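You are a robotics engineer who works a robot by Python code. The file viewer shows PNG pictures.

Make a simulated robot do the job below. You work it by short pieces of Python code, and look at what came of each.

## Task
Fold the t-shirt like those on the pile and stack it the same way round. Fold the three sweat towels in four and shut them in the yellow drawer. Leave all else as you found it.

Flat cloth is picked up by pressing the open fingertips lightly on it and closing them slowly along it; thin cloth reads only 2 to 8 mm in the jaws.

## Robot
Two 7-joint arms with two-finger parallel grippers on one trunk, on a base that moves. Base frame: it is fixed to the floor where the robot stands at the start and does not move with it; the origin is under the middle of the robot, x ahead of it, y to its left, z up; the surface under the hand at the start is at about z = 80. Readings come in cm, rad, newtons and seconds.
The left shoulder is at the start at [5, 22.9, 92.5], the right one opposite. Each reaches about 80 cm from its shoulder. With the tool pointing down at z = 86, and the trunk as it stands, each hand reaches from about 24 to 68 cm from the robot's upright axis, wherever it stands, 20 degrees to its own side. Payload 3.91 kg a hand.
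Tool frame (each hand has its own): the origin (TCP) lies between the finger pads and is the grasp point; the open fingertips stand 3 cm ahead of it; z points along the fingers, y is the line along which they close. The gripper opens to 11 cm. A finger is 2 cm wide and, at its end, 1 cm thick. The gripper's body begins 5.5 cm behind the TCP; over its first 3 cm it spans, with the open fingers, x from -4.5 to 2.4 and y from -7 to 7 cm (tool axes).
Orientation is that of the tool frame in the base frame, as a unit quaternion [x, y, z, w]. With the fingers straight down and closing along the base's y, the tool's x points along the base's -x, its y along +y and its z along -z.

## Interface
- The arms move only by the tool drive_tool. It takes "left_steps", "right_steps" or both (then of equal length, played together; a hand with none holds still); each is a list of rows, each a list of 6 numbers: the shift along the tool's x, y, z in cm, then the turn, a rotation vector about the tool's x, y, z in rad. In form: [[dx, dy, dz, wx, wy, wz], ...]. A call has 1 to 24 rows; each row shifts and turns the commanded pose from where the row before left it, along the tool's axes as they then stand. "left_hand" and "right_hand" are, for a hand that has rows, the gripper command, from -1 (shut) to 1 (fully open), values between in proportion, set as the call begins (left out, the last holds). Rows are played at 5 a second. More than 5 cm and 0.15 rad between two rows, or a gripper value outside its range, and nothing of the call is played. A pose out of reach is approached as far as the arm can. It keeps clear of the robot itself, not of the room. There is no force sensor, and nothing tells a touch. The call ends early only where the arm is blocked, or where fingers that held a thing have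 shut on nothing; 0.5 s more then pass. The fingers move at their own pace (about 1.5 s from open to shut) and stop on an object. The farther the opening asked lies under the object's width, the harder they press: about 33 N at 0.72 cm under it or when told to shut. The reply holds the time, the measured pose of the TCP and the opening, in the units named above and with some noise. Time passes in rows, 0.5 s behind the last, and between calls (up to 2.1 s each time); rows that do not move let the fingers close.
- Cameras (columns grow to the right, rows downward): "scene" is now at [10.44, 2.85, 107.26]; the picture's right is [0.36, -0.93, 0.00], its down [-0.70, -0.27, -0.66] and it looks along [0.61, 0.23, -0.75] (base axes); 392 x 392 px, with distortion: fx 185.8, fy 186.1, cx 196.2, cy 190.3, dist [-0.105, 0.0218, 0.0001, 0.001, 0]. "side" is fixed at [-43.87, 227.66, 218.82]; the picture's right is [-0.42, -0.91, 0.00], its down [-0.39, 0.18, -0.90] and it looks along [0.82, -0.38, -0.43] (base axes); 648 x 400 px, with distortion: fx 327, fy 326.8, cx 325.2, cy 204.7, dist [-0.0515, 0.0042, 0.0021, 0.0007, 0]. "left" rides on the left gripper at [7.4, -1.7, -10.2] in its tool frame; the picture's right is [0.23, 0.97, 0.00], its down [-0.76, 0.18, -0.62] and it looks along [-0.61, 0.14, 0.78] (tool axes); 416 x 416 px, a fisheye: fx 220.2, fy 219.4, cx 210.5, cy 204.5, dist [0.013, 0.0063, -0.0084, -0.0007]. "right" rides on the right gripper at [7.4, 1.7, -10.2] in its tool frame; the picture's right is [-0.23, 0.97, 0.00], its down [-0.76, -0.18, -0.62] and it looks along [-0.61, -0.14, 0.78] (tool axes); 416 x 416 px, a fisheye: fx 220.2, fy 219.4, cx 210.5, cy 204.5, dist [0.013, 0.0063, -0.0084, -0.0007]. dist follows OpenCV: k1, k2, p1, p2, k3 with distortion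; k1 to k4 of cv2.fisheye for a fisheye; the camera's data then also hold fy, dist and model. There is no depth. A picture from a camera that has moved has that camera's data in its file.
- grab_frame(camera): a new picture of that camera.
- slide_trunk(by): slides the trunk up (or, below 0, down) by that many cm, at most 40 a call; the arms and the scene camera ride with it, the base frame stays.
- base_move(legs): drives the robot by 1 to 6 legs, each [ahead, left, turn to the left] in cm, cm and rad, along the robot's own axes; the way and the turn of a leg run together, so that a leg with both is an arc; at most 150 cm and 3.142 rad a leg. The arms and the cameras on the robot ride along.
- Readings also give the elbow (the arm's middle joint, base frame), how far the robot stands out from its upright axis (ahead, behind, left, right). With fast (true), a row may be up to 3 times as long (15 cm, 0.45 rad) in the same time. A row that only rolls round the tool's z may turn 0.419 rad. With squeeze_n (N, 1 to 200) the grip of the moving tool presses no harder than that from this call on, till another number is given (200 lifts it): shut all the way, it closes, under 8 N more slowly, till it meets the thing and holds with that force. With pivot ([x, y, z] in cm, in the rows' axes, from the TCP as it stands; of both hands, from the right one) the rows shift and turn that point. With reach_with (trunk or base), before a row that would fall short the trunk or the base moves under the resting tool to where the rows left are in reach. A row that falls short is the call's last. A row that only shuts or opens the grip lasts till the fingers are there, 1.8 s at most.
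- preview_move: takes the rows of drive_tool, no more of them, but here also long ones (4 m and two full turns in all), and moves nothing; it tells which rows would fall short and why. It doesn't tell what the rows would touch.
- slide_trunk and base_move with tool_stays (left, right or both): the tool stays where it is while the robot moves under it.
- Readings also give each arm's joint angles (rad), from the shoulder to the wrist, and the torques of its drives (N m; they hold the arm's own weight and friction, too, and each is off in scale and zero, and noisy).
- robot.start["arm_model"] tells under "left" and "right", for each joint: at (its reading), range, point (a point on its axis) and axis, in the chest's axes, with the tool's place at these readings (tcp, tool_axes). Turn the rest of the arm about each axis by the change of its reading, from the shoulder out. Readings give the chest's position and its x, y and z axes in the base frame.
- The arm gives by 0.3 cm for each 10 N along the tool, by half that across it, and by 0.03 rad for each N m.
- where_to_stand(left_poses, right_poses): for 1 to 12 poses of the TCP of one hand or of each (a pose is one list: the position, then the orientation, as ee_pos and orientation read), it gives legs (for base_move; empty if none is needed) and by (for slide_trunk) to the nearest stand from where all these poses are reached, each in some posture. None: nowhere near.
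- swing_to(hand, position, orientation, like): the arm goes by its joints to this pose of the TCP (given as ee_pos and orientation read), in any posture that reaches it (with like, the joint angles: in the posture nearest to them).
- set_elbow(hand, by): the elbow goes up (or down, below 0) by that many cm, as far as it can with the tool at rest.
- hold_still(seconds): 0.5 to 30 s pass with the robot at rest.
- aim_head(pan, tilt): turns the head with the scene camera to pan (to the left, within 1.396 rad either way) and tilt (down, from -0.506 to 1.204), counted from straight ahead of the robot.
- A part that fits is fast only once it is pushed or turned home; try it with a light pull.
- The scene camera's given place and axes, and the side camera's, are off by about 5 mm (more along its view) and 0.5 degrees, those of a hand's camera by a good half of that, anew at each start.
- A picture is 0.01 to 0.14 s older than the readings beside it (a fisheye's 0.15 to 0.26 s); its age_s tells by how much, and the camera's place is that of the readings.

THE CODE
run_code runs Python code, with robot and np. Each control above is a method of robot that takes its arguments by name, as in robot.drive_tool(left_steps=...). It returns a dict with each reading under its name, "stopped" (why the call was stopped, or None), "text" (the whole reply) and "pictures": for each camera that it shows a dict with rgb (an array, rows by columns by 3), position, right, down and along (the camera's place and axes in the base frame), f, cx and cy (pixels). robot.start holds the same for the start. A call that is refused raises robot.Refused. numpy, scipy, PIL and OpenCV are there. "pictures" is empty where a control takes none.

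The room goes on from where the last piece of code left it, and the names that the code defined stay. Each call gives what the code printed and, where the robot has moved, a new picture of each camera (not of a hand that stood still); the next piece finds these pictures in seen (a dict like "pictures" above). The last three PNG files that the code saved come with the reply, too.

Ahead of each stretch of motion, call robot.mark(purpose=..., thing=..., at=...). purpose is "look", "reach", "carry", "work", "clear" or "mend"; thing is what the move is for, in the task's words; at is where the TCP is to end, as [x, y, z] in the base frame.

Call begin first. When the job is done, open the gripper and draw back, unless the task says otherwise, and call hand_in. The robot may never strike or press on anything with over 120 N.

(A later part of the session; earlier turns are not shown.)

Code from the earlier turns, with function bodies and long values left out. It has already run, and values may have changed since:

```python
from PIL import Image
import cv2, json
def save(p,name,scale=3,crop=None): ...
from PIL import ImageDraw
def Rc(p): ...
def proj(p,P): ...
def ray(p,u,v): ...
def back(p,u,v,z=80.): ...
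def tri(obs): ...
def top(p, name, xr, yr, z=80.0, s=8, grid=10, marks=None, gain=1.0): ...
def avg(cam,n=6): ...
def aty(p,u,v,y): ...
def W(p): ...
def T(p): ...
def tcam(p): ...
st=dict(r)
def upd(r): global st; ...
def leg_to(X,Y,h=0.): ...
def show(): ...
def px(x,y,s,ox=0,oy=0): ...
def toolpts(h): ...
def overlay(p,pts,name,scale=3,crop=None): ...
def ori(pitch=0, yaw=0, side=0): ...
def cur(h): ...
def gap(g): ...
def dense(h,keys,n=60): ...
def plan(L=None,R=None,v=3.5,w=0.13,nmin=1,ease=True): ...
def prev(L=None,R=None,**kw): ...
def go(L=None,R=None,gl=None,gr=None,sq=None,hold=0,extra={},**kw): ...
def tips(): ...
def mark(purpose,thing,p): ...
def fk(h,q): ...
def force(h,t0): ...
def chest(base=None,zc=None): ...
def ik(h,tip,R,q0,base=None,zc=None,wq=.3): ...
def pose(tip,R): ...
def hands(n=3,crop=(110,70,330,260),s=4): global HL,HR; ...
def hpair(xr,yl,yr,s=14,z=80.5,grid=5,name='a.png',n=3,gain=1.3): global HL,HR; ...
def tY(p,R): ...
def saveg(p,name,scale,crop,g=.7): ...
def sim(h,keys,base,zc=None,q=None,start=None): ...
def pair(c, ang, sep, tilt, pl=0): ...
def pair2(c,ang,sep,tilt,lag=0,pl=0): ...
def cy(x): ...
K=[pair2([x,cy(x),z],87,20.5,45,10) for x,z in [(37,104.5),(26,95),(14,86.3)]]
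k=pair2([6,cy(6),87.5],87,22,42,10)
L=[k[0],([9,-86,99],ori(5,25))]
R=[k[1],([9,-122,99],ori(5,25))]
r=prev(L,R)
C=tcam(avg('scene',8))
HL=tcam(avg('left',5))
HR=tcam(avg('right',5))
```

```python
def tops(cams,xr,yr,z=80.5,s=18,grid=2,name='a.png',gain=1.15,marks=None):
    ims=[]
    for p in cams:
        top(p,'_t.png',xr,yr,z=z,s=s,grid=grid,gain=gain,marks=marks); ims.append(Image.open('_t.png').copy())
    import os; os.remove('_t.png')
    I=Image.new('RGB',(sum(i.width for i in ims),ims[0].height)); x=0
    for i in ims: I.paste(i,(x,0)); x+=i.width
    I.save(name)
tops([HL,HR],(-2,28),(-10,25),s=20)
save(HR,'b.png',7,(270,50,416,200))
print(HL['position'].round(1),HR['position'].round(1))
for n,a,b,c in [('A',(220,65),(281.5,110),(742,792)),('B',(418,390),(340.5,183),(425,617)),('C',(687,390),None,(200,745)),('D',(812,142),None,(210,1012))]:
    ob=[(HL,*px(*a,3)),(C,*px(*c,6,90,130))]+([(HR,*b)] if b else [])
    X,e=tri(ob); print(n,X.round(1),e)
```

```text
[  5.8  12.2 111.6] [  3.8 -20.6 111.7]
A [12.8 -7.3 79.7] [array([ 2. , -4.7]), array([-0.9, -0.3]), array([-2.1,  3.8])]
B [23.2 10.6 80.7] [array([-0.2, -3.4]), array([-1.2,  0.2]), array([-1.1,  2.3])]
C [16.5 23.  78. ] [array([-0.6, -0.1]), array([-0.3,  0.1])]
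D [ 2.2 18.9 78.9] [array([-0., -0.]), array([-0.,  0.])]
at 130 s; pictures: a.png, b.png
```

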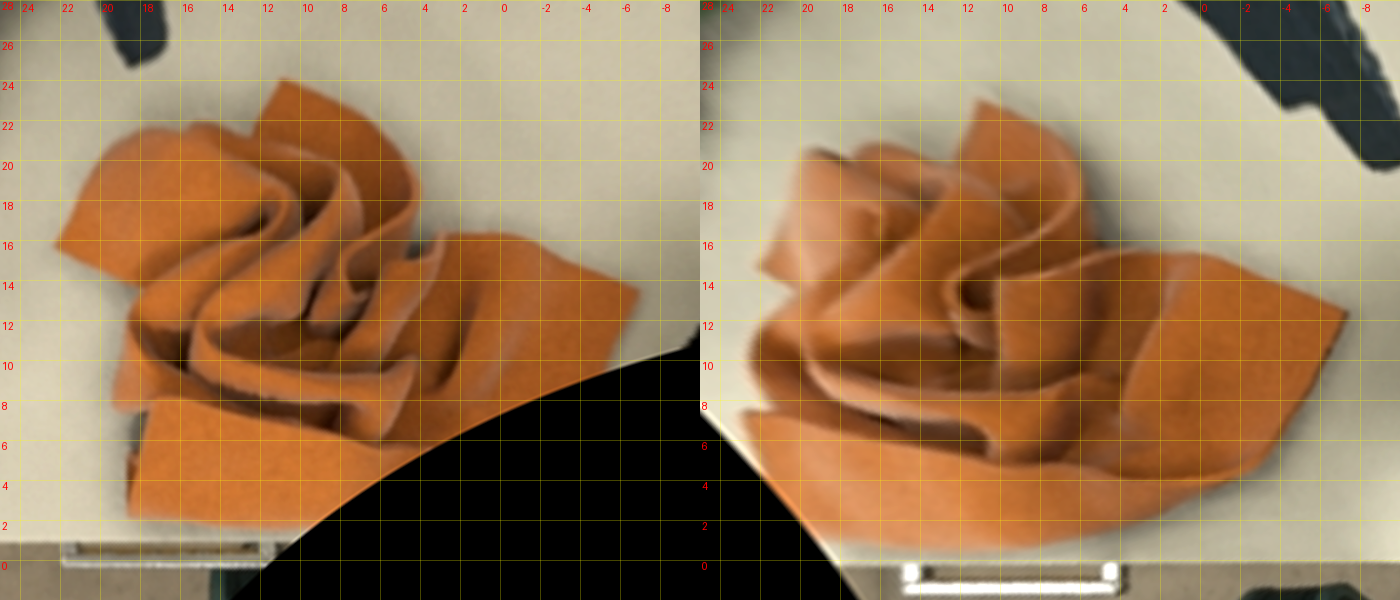

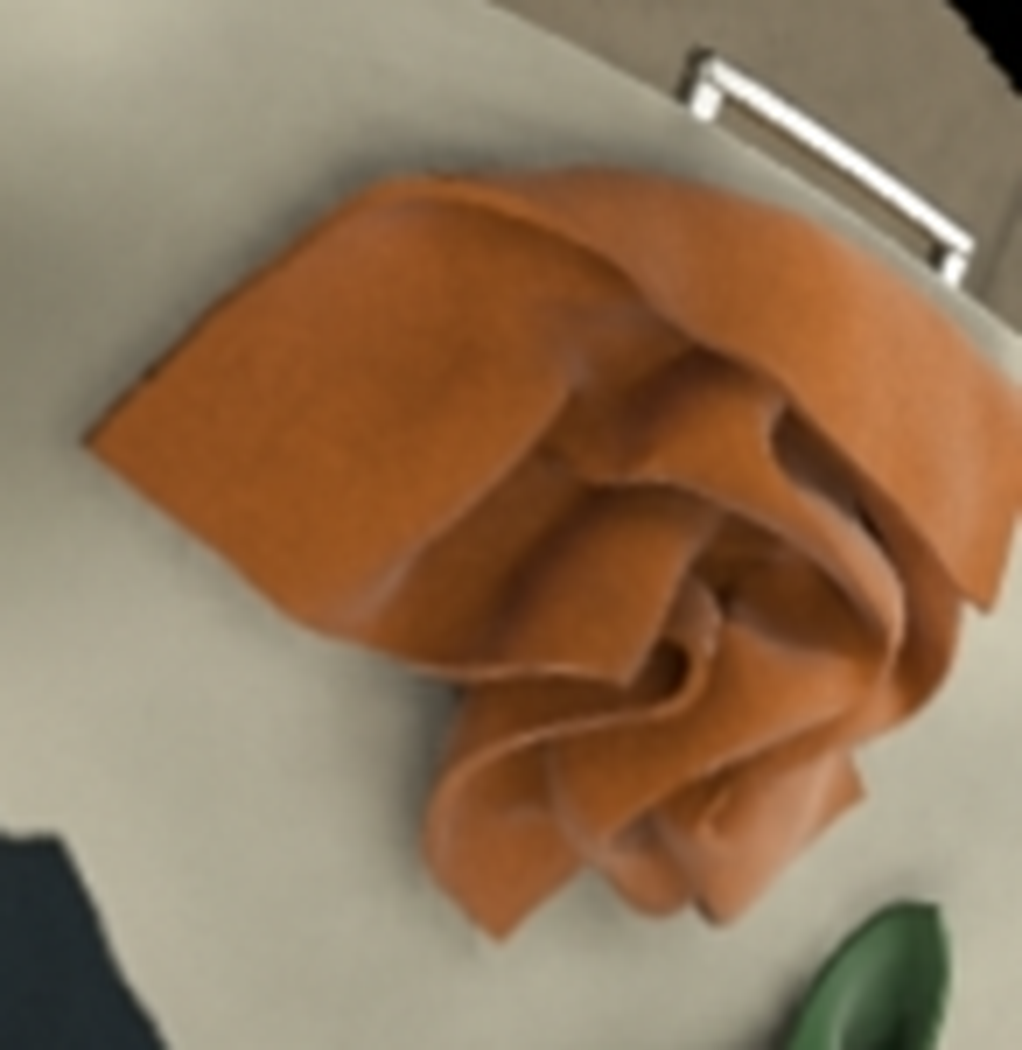

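```python
save(HL,'a.png',7,(130,0,290,150))
for n,a,b in [('E',(700,205),(990,610)),('loop by E',(680,285),(945,680)),('inner fold',(650,225),(900,640)),('AB peak',(440,92),(785,398)),('AB edge peak',(445,180),(620,683)),('B edge',(350,250),(435,815)),('A edge',(290,160),(310,620))]:
    X,e=tri([(HL,*px(*a,3)),(HR,*px(*b,7,270,50))]); print(n,X.round(1),e)
```

```text
E [ 7.2 16.1 85.4] [array([ 2.5, -2.7]), array([-1.,  2.])]
loop by E [10.1 17.8 84.1] [array([ 4. , -4.9]), array([-1.5,  3.7])]
inner fold [ 9.3 15.3 83.9] [array([ 1.8, -2.1]), array([-0.7,  1.6])]
AB peak [ 7.1  5.5 86. ] [array([ 10.7, -17.3]), array([-4.4, 13.8])]
AB edge peak [13.   7.2 83.2] [array([-0.8,  1. ]), array([ 0.4, -0.9])]
B edge [18.4  4.7 82.2] [array([-0.8,  1.1]), array([ 0.3, -1. ])]
A edge [15.5 -0.4 81. ] [array([ 2.2, -3.4]), array([-0.9,  3.2])]
at 130 s; pictures: a.png
```

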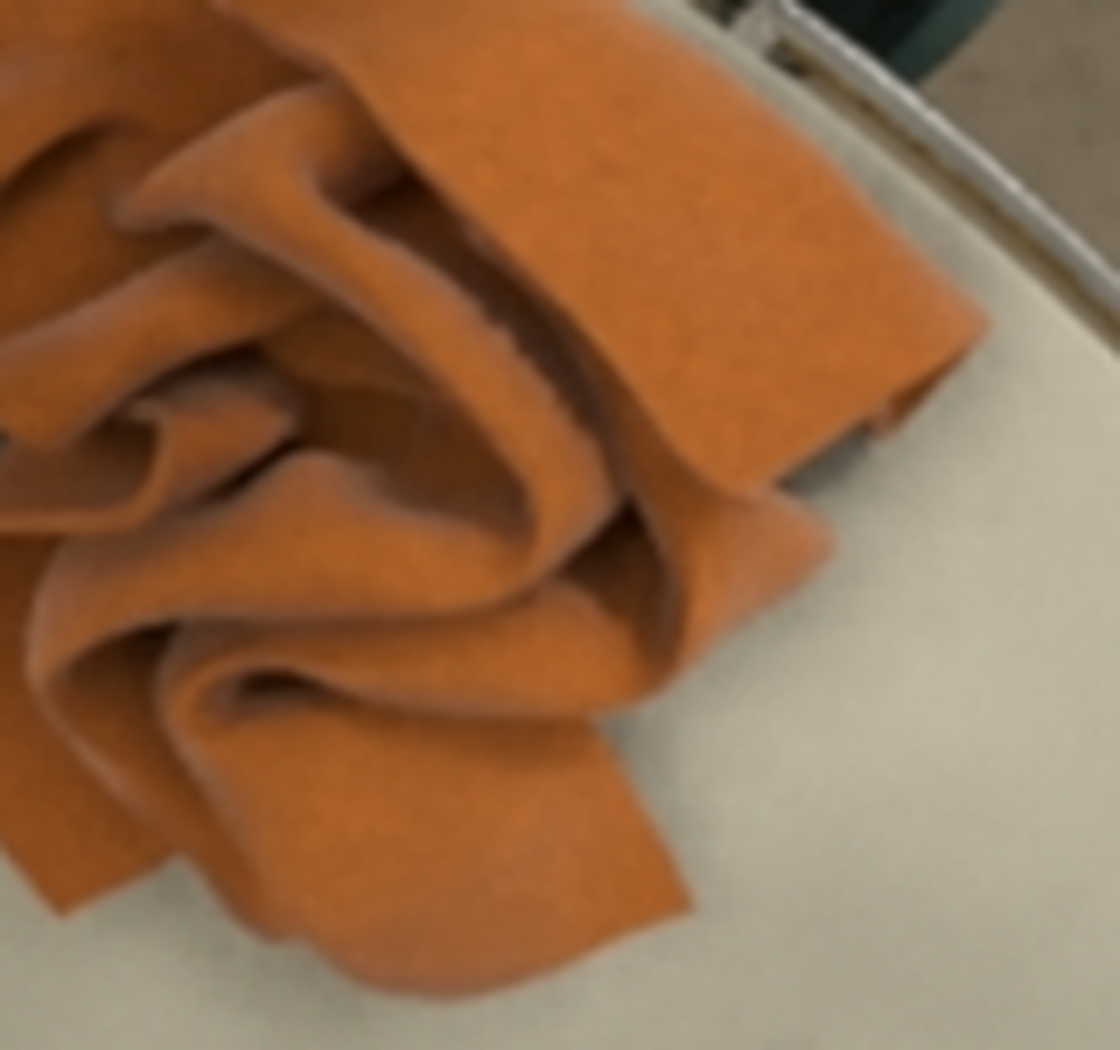

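```python
mark("reach","orange towel corners",[12,-4.5,87])
L=[([19,12,92],ori(-4,-10)),([21.8,9,85],ori(-8,-20))]; R=[([12,-9,92],ori(18,-10)),([12.8,-4.5,85],ori(25,-22))]
r=prev(L,R)
if 'every row' in r['text']:
    go(L,R,gl=4,gr=4); show(); tips()
    hpair((6,30),(-2,20),(-14,8),s=28,z=80.4,grid=2,gain=1.1); hands(crop=(60,20,360,260),s=2.4)
```

```text
9 rows; every row is in reach
t 131.9 base [-23.1  -1.2] -0.022 chest z 122.2
left [22.2   8.81 87.96] z [-0.13  0.04 -0.99] y [ 0.35  0.94 -0.  ] gap 4.0 elb [  8.  33. 109.] q [ 1.06  0.47 -1.35  1.53  1.21 -1.64  0.7 ]
right [11.62 -3.98 87.69] z [ 0.39 -0.16 -0.91] y [0.38 0.93 0.  ] gap 4.14 elb [  8. -31. 106.] q [ 1.03  0.25 -1.69  1.98  0.62 -1.78  2.09]
left tip [21.81  8.94 84.99] z [-0.13  0.04 -0.99] y [ 0.35  0.94 -0.  ] gap 4.0 tq [13.68, 1.04, 5.34, 2.54, 0.14, -0.2, 0.05]
right tip [12.8  -4.46 84.97] z [ 0.39 -0.16 -0.91] y [0.38 0.93 0.  ] gap 4.14 tq [9.76, -0.46, 4.85, 3.33, -0.32, -0.14, -0.09]
at 132 s; pictures: scene, right, left, side, a.png, hands.png
```

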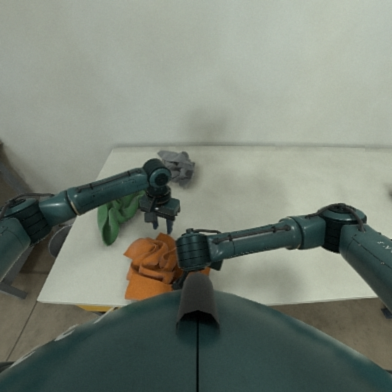

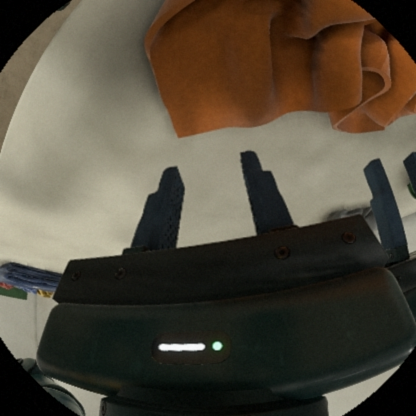

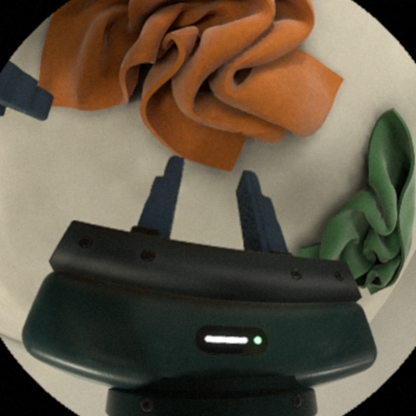

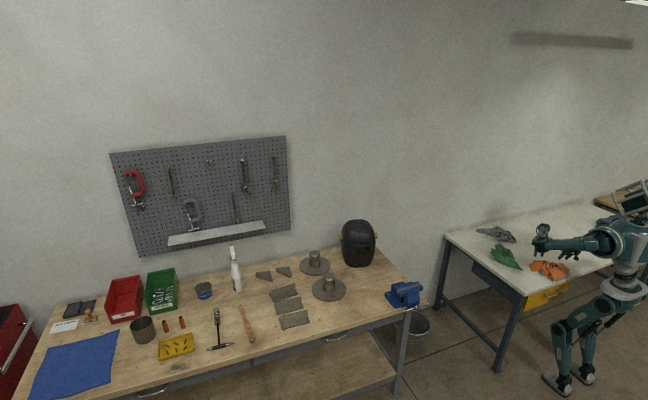

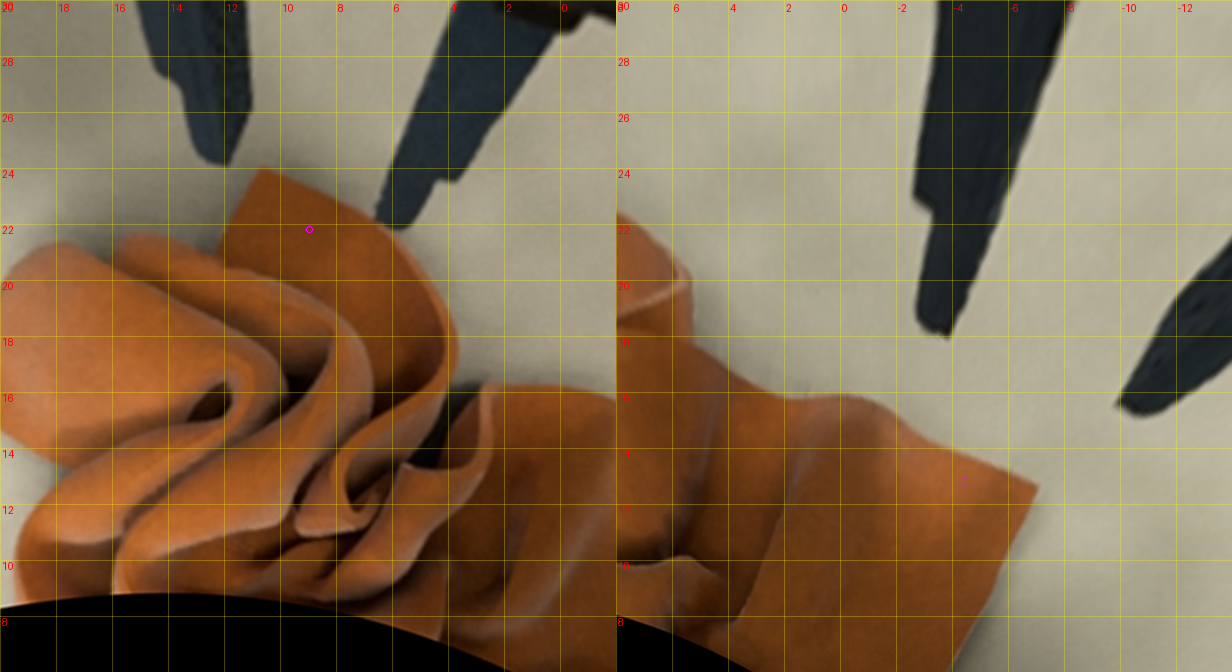

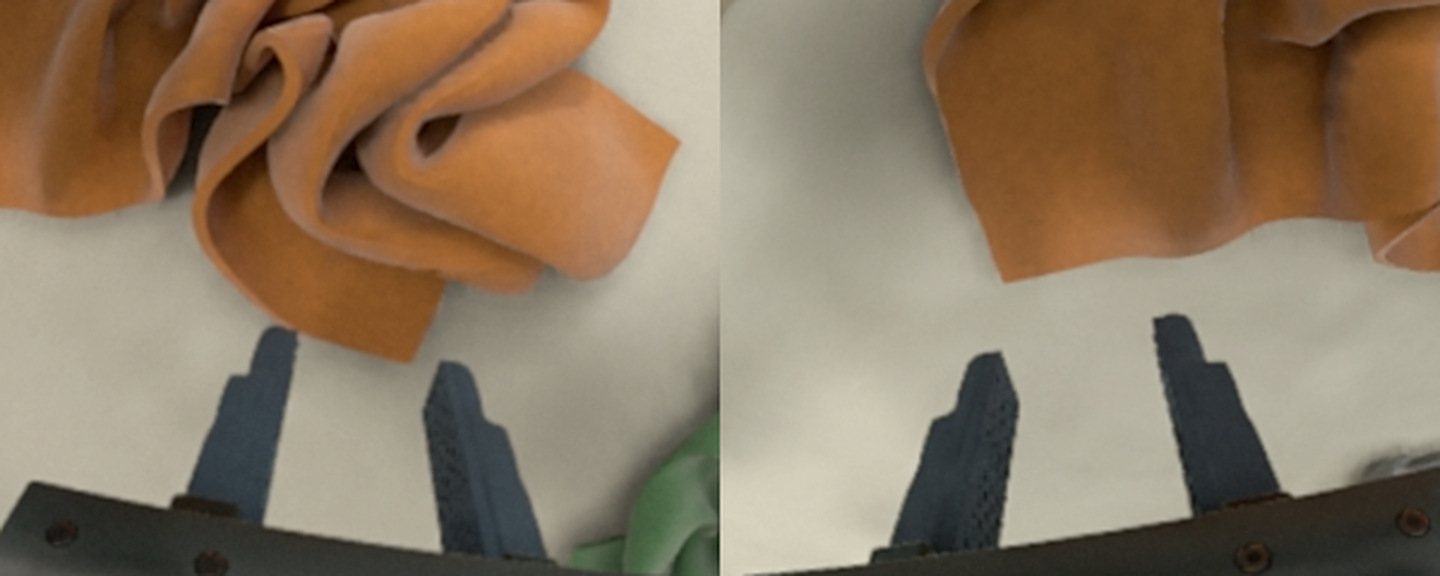

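```python
def touch(L=None,R=None,v=1.3,**kw):
    t0={h:st[h+'_joint torques'] for h in ('left','right')}
    go(L,R,v=v,**kw)
    for h,k in (('left',L),('right',R)):
        if k: print(h,'tip',cur(h)[0].round(2),'over',round(cur(h)[0][2]-k[-1][0][2],2),'F',force(h,t0[h]))
def pinch(l=None,r=None,sq=7.5,n=10):
    a={}
    if l is not None: a.update(left_steps=[[0,l/6,0,0,0,0]]*6+[[0]*6]*(n-6),left_hand=-1)
    if r is not None: a.update(right_steps=[[0,r/6,0,0,0,0]]*6+[[0]*6]*(n-6),right_hand=-1)
    upd(robot.drive_tool(**a,squeeze_n=sq)); print('gaps',st['left_finger_gap'],st['right_finger_gap'])
touch([([21.8,9.3,80.25],ori(-6,-25))],[([12.5,-4.6,80.25],ori(25,-22))])
hands(s=3); Image.open('hands.png').save('a.png')
mark("work","orange towel",[12,-4.5,83])
pinch(0,0); hands(s=3)
```

```text
left tip [21.8   9.34 80.36] over 0.11 F [1.  0.  2.2]
right tip [12.55 -4.55 80.64] over 0.39 F [-0.8 -3.3 10. ]
gaps 0.51 0.6
at 138 s; pictures: scene, right, left, side, a.png, hands.png
```

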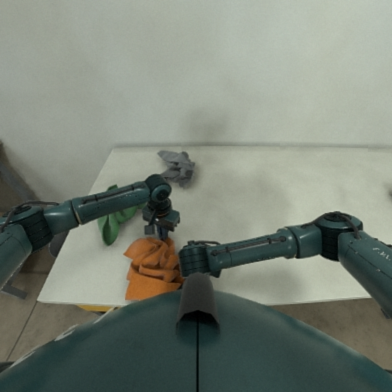

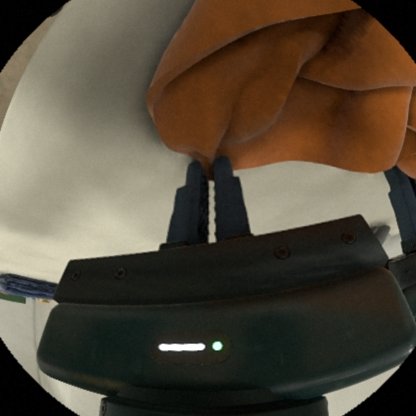

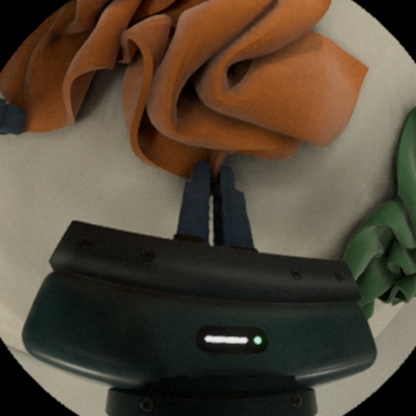

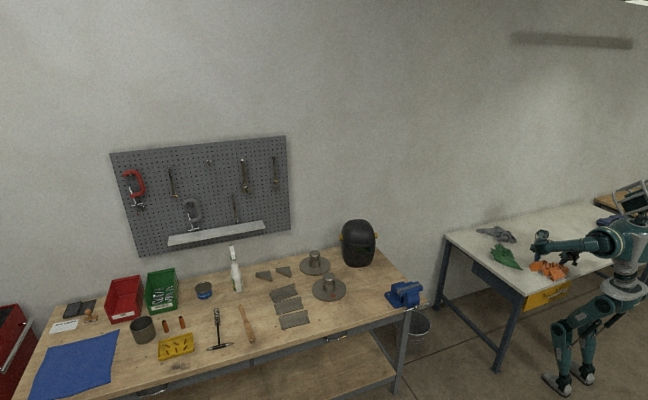

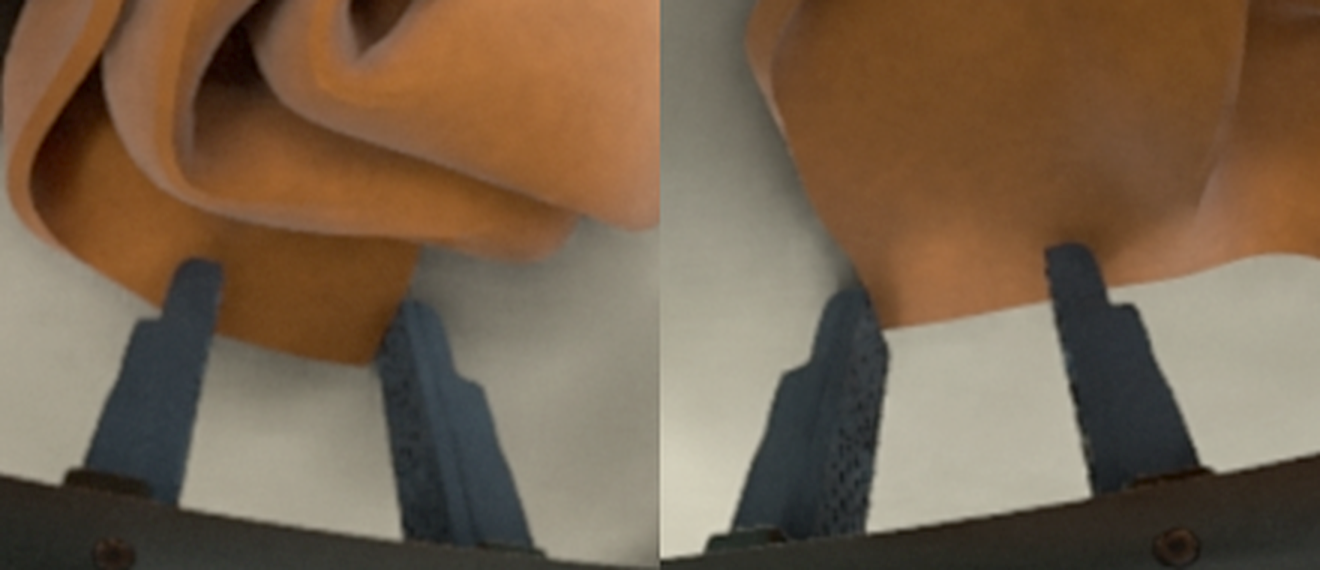

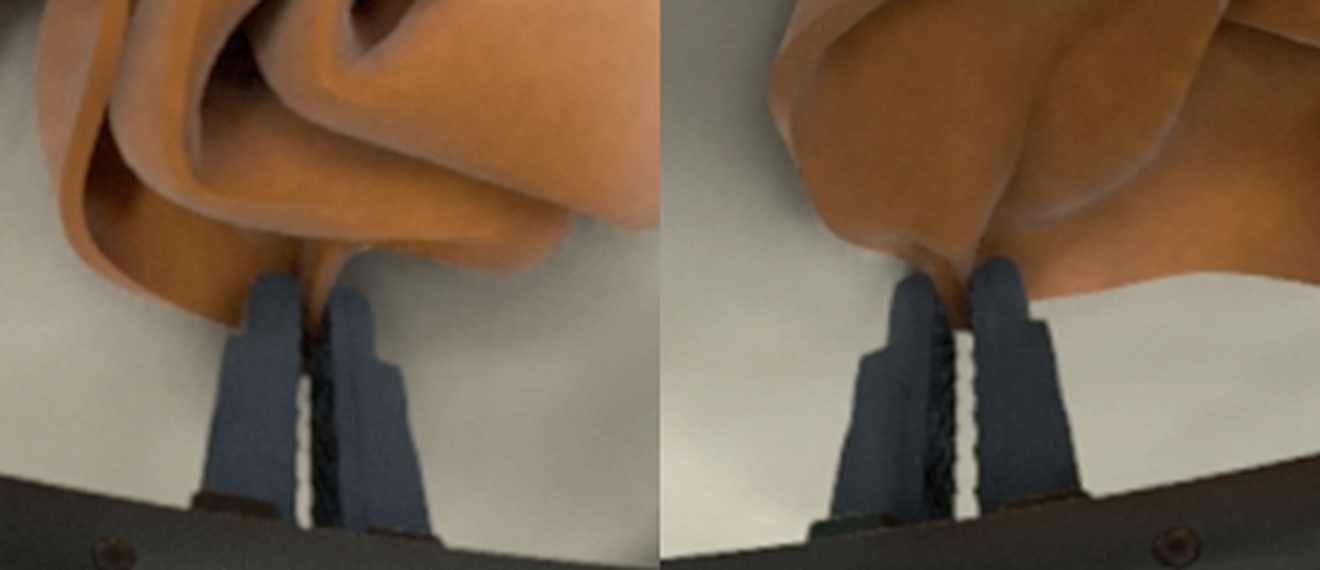

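```python
def duo(c,sep,pitch=0,yaw=0):
    c=np.asarray(c,float); d=np.array([-np.sin(np.radians(yaw)),np.cos(np.radians(yaw)),0])
    return (c+d*sep/2,ori(pitch,yaw)),(c-d*sep/2,ori(pitch,yaw))
def LR(K): return [k[0] for k in K],[k[1] for k in K]
L=[([23,10,84],ori(-3,-25)),([25,9,95],ori(12,-15))]; R=[([14,-7,84],ori(25,-22)),([19,-12,95],ori(25,-15))]
k=duo([30,-8,120],23,40); L.append(k[0]); R.append(k[1])
r=prev(L,R)
if 'every row' in r['text']:
    go(L,R,gl=0,gr=0,sq=20); show()
    C=tcam(avg('scene',4)); save(C,'a.png',4,(70,50,350,330)); hands(crop=(0,0,416,280),s=1.8)
```

```text
15 rows; every row is in reach
t 141.8 base [-23.1  -1.2] -0.022 chest z 122.17
left [ 28.15   3.46 122.25] z [ 0.64  0.   -0.76] y [0. 1. 0.] gap 0.44 elb [ 12.  31. 126.] q [ 1.69  0.41 -1.23  1.82  1.06 -1.79  1.28]
right [ 28.1  -19.65 121.93] z [ 0.65 -0.   -0.76] y [0.01 1.   0.  ] gap 0.44 elb [  4. -45. 126.] q [ 1.69  0.77 -1.23  1.96  1.17 -1.63  1.09]
at 143 s; pictures: scene, right, left, side, a.png, hands.png
```

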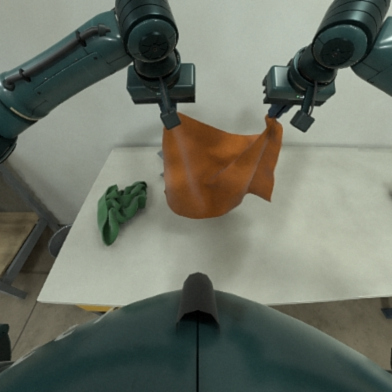

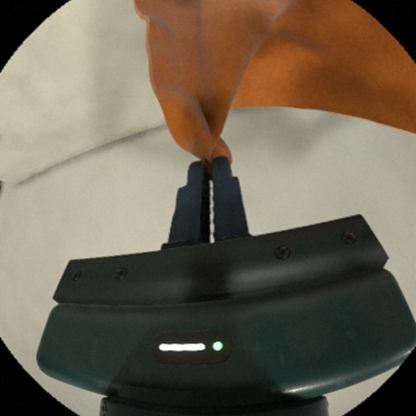

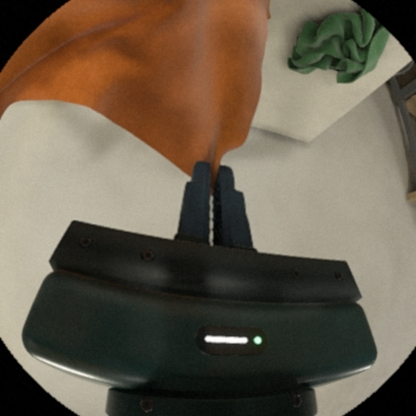

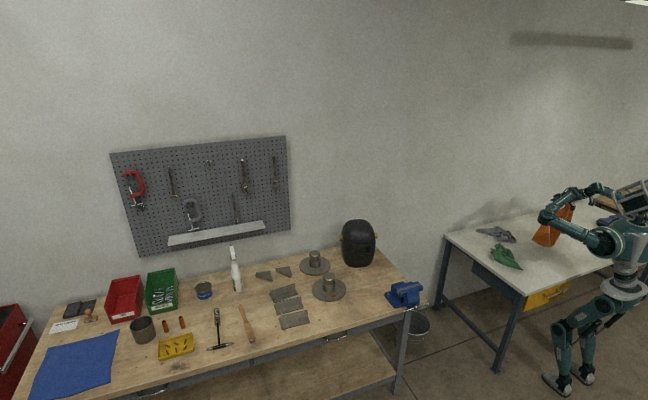

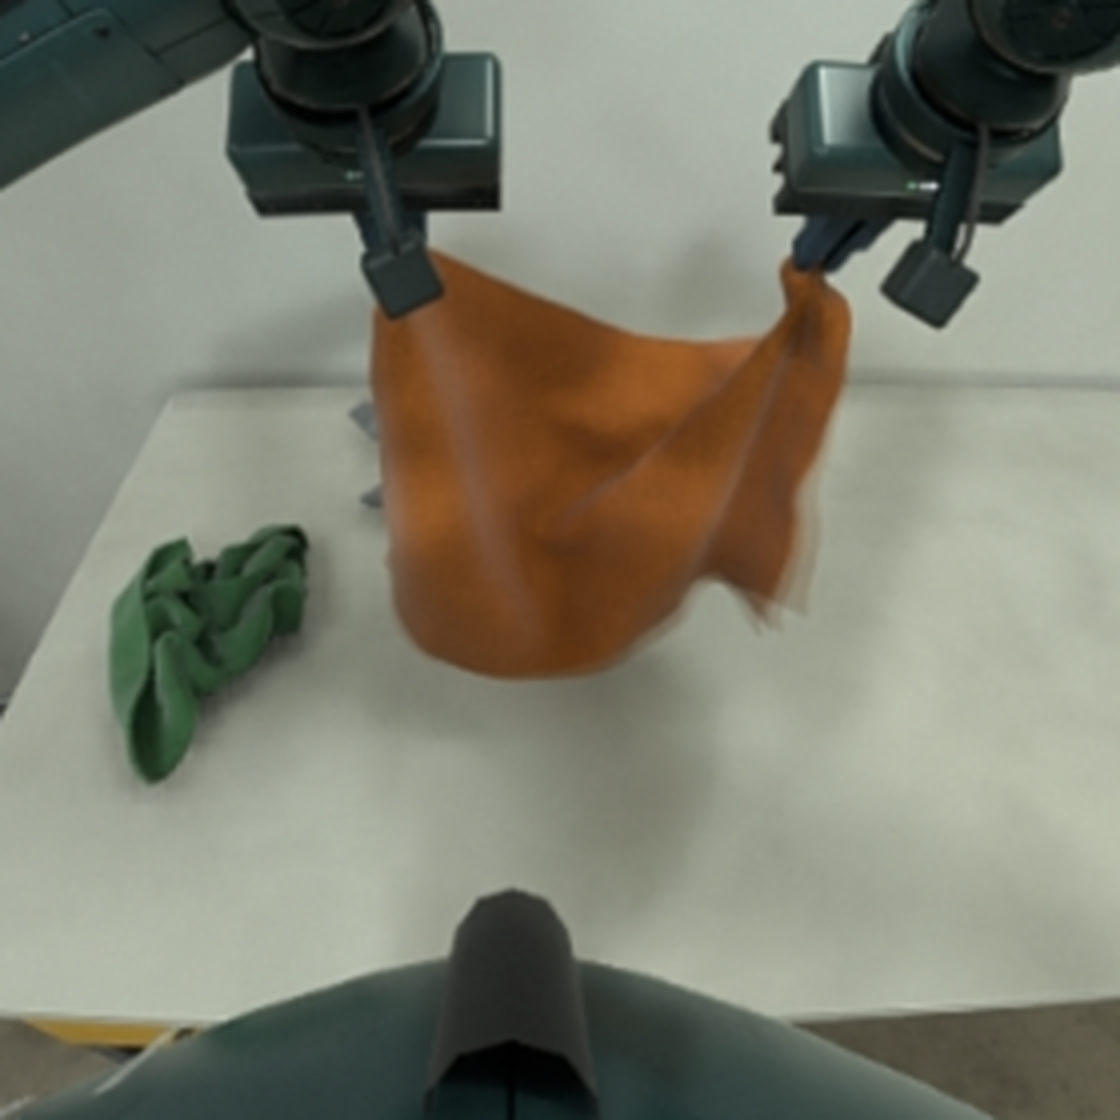

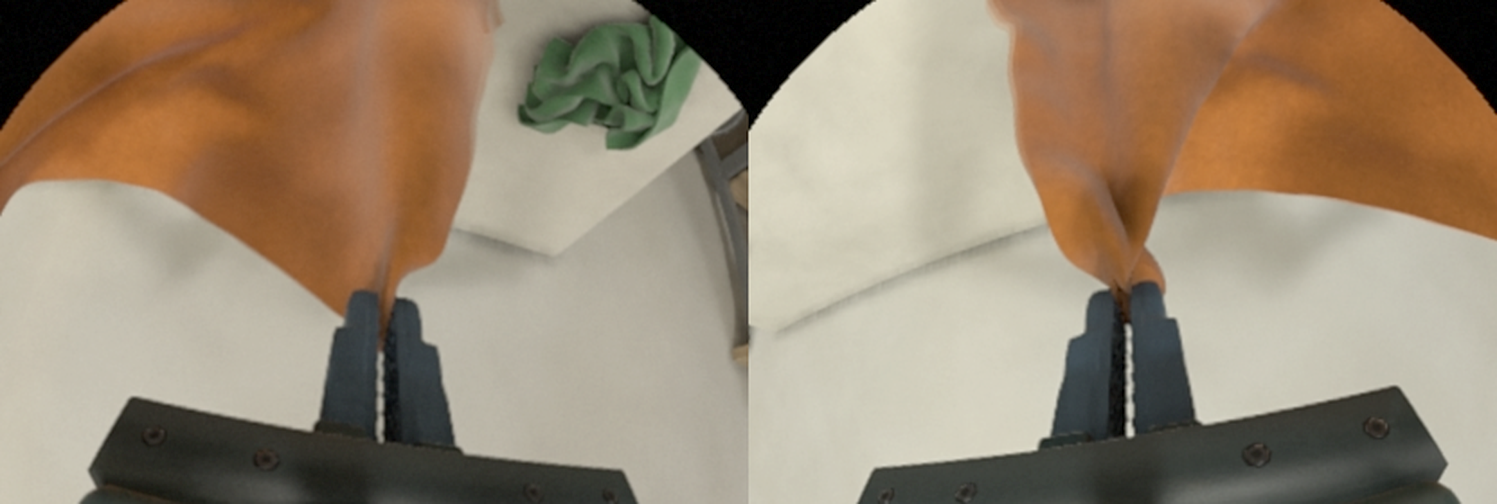

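```python
C=tcam(avg('scene',2)); HL=tcam(avg('left',2)); HR=tcam(avg('right',2)); S=tcam(avg('side',6))
def onx(p,u,v,X):
    w=ray(p,u,v); o=p['position']; return o+w*(X-o[0])/w[0]
def front(p,name,yr,zr,X,s=16,grid=5):
    H=int((zr[1]-zr[0])*s); Wd=int((yr[1]-yr[0])*s); Z=zr[1]-(np.arange(H)+.5)/s; Y=yr[1]-(np.arange(Wd)+.5)/s
    P=np.stack([np.full((H,Wd),X),np.repeat(Y[None],H,0),np.repeat(Z[:,None],Wd,1)],-1); uv=proj(p,P).astype(np.float32)
    I=Image.fromarray(cv2.remap(p['rgb'],uv[...,0],uv[...,1],cv2.INTER_CUBIC)); D=ImageDraw.Draw(I,'RGBA')
    for z in range(int(np.ceil(zr[0]/grid)*grid),int(zr[1])+1,grid): D.line([(0,(zr[1]-z)*s),(Wd,(zr[1]-z)*s)],fill=(255,255,0,70)); D.text((2,(zr[1]-z)*s),str(z),fill=(255,0,0,255))
    for y in range(int(np.ceil(yr[0]/grid)*grid),int(yr[1])+1,grid): D.line([((yr[1]-y)*s,0),((yr[1]-y)*s,H)],fill=(255,255,0,70)); D.text(((yr[1]-y)*s+2,2),str(y),fill=(255,0,0,255))
    if name: I.save(name)
    return I
def hcat(ims,name):
    I=Image.new('RGB',(sum(i.width for i in ims),max(i.height for i in ims))); x=0
    for i in ims: I.paste(i,(x,0)); x+=i.width
    I.save(name)
hcat([front(p,None,(-28,12),(78,124),30,12) for p in (C,HL,HR)],'a.png')
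save(S,'b.png',8,(510,170,630,280))
```

```text
at 147 s; pictures: a.png, b.png
```

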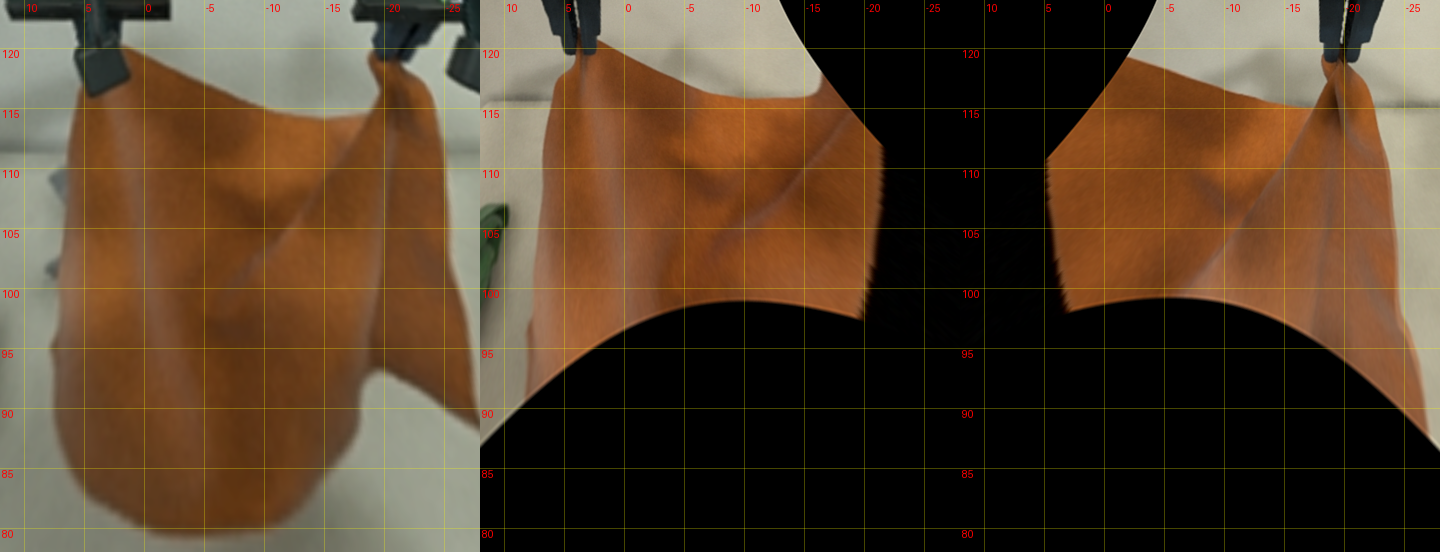

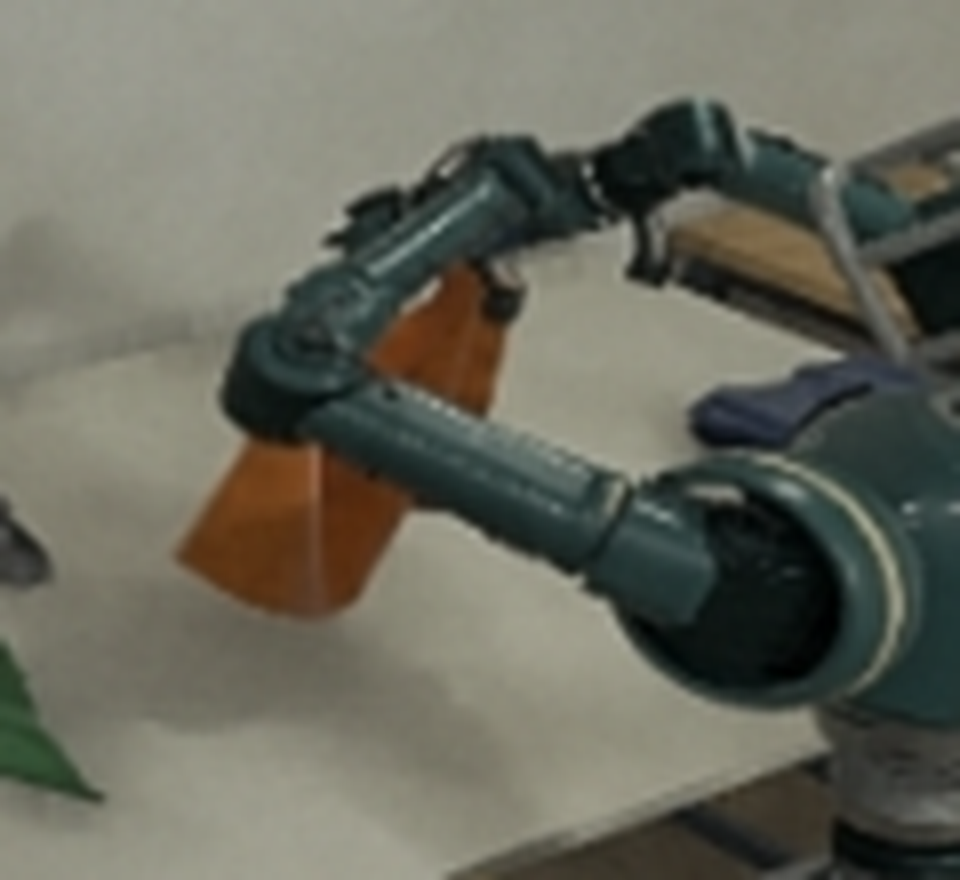

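```python
k=duo([31,-11,120],31,40); go([k[0]],[k[1]],v=2); 
C=tcam(avg('scene',2)); HL=tcam(avg('left',2)); HR=tcam(avg('right',2))
hcat([front(p,None,(-35,12),(78,124),31,10) for p in (C,HL,HR)],'a.png'); tips()
```

```text
left tip [ 31.05   4.55 119.97] z [ 0.64  0.   -0.77] y [0. 1. 0.] gap 0.44 tq [13.17, 0.53, 5.55, -0.59, -0.66, 0.14, 0.08]
right tip [ 30.96 -26.56 119.95] z [ 0.64 -0.   -0.77] y [ 0.  1. -0.] gap 0.44 tq [10.46, -0.31, 5.78, -0.96, -0.58, 0.4, -0.08]
at 151 s; pictures: scene, right, left, side, a.png
```

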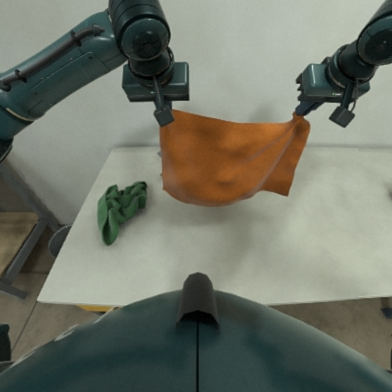

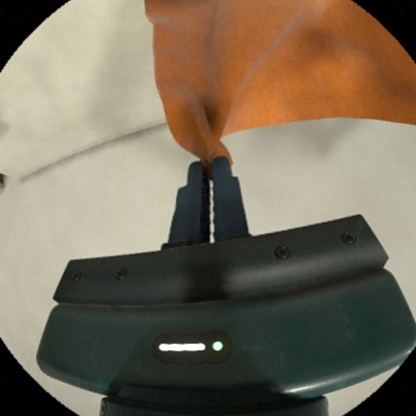

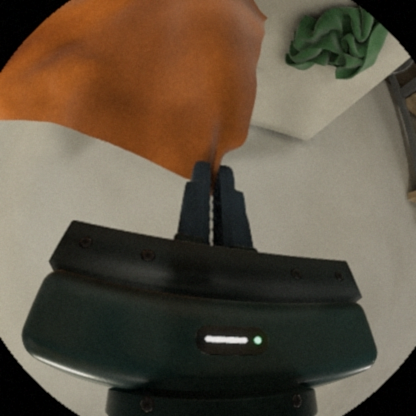

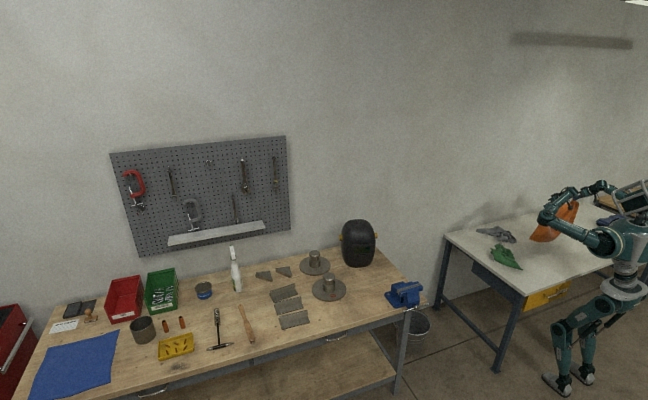

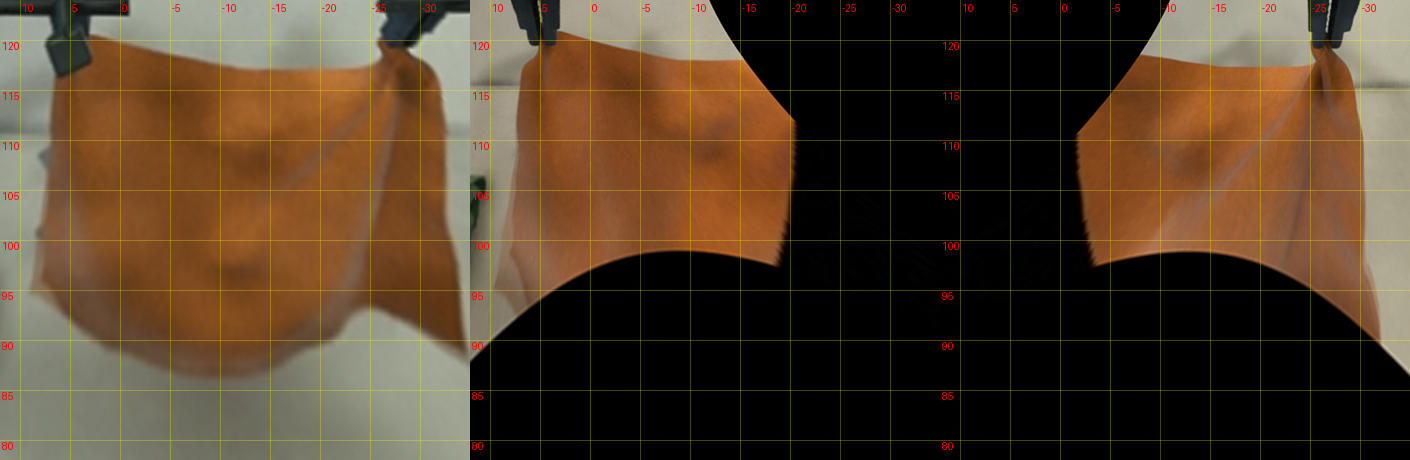

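```python
k=duo([32,-13,119],35,40); go([k[0]],[k[1]],v=1.5); 
C=tcam(avg('scene',2)); HL=tcam(avg('left',2)); HR=tcam(avg('right',2))
hcat([front(p,None,(-40,12),(78,124),32,9) for p in (C,HL,HR)],'a.png'); tips(); hands(n=1,crop=(60,20,360,260),s=2.4)
```

```text
left tip [ 32.01   4.45 118.97] z [ 0.64 -0.   -0.77] y [-0.01  1.   -0.01] gap 0.44 tq [13.31, 1.12, 5.74, -0.53, -0.64, 0.24, 0.02]
right tip [ 32.05 -30.47 119.07] z [ 0.64  0.   -0.77] y [-0.  1. -0.] gap 0.44 tq [10.83, 0.37, 6.36, -0.37, -0.35, 0.43, -0.07]
at 156 s; pictures: scene, right, left, side, a.png, hands.png
```

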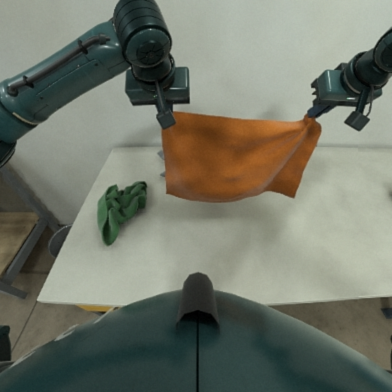

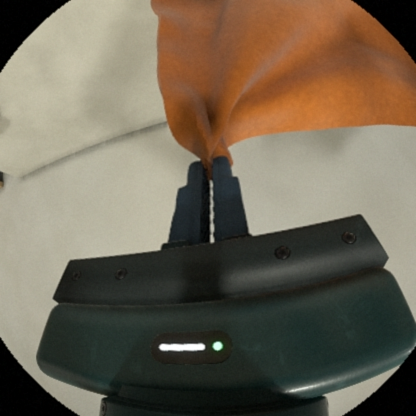

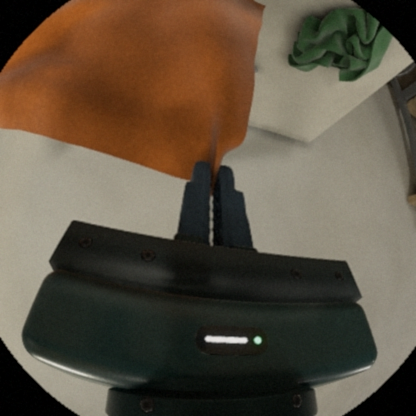

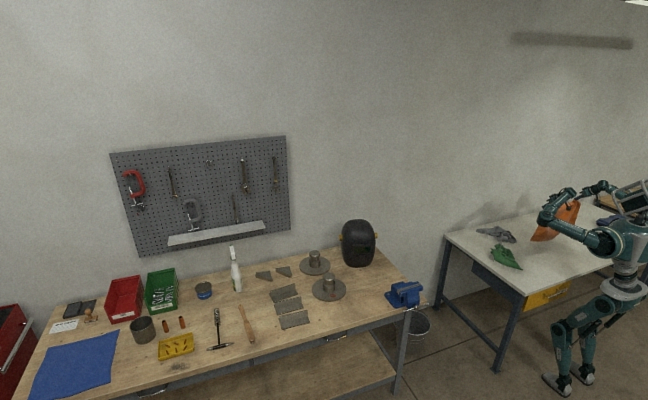

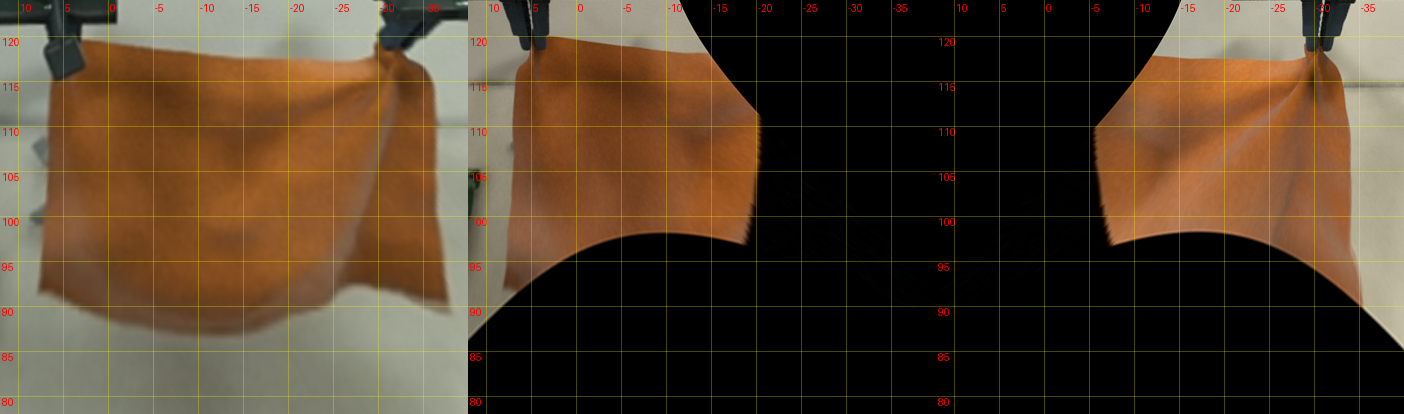

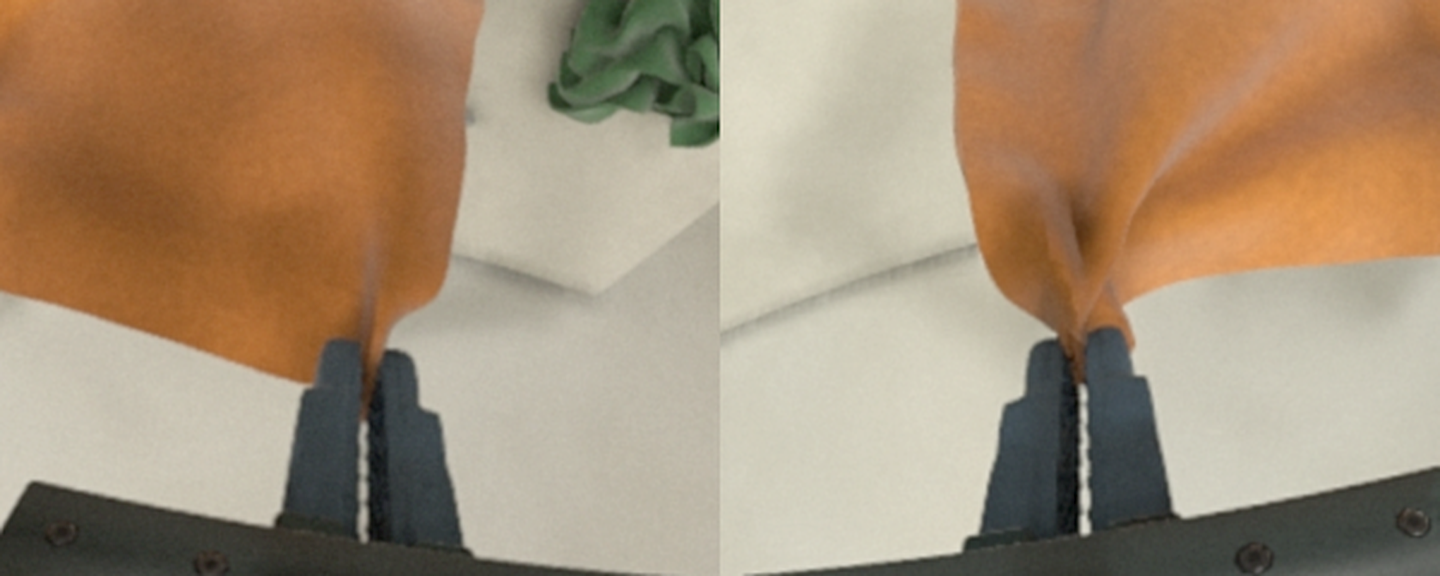

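```python
t0={h:st[h+'_joint torques'] for h in ('left','right')}
k=duo([33,-13,118],38,40); go([k[0]],[k[1]],v=1); print(force('left',t0['left']),force('right',t0['right']))
C=tcam(avg('scene',2)); HL=tcam(avg('left',2)); HR=tcam(avg('right',2))
hcat([front(p,None,(-40,12),(78,124),33,9) for p in (C,HL,HR)],'a.png'); tips(); hands(n=1,crop=(60,20,360,260),s=2.4)
```

```text
[ 0.1 -1.6 -0.3] [-1.2  1.9  0.6]
left tip [ 32.93   5.93 117.97] z [ 0.64 -0.01 -0.77] y [ 0.01  1.   -0.  ] gap 0.46 tq [13.59, 1.75, 5.61, -0.98, -0.82, -0.33, 0.04]
right tip [ 32.96 -31.84 117.97] z [ 0.64  0.01 -0.77] y [-0.01  1.    0.01] gap 0.46 tq [10.63, 1.27, 6.03, -1.02, -0.95, 0.21, -0.12]
at 160 s; pictures: scene, right, left, side, a.png, hands.png
```

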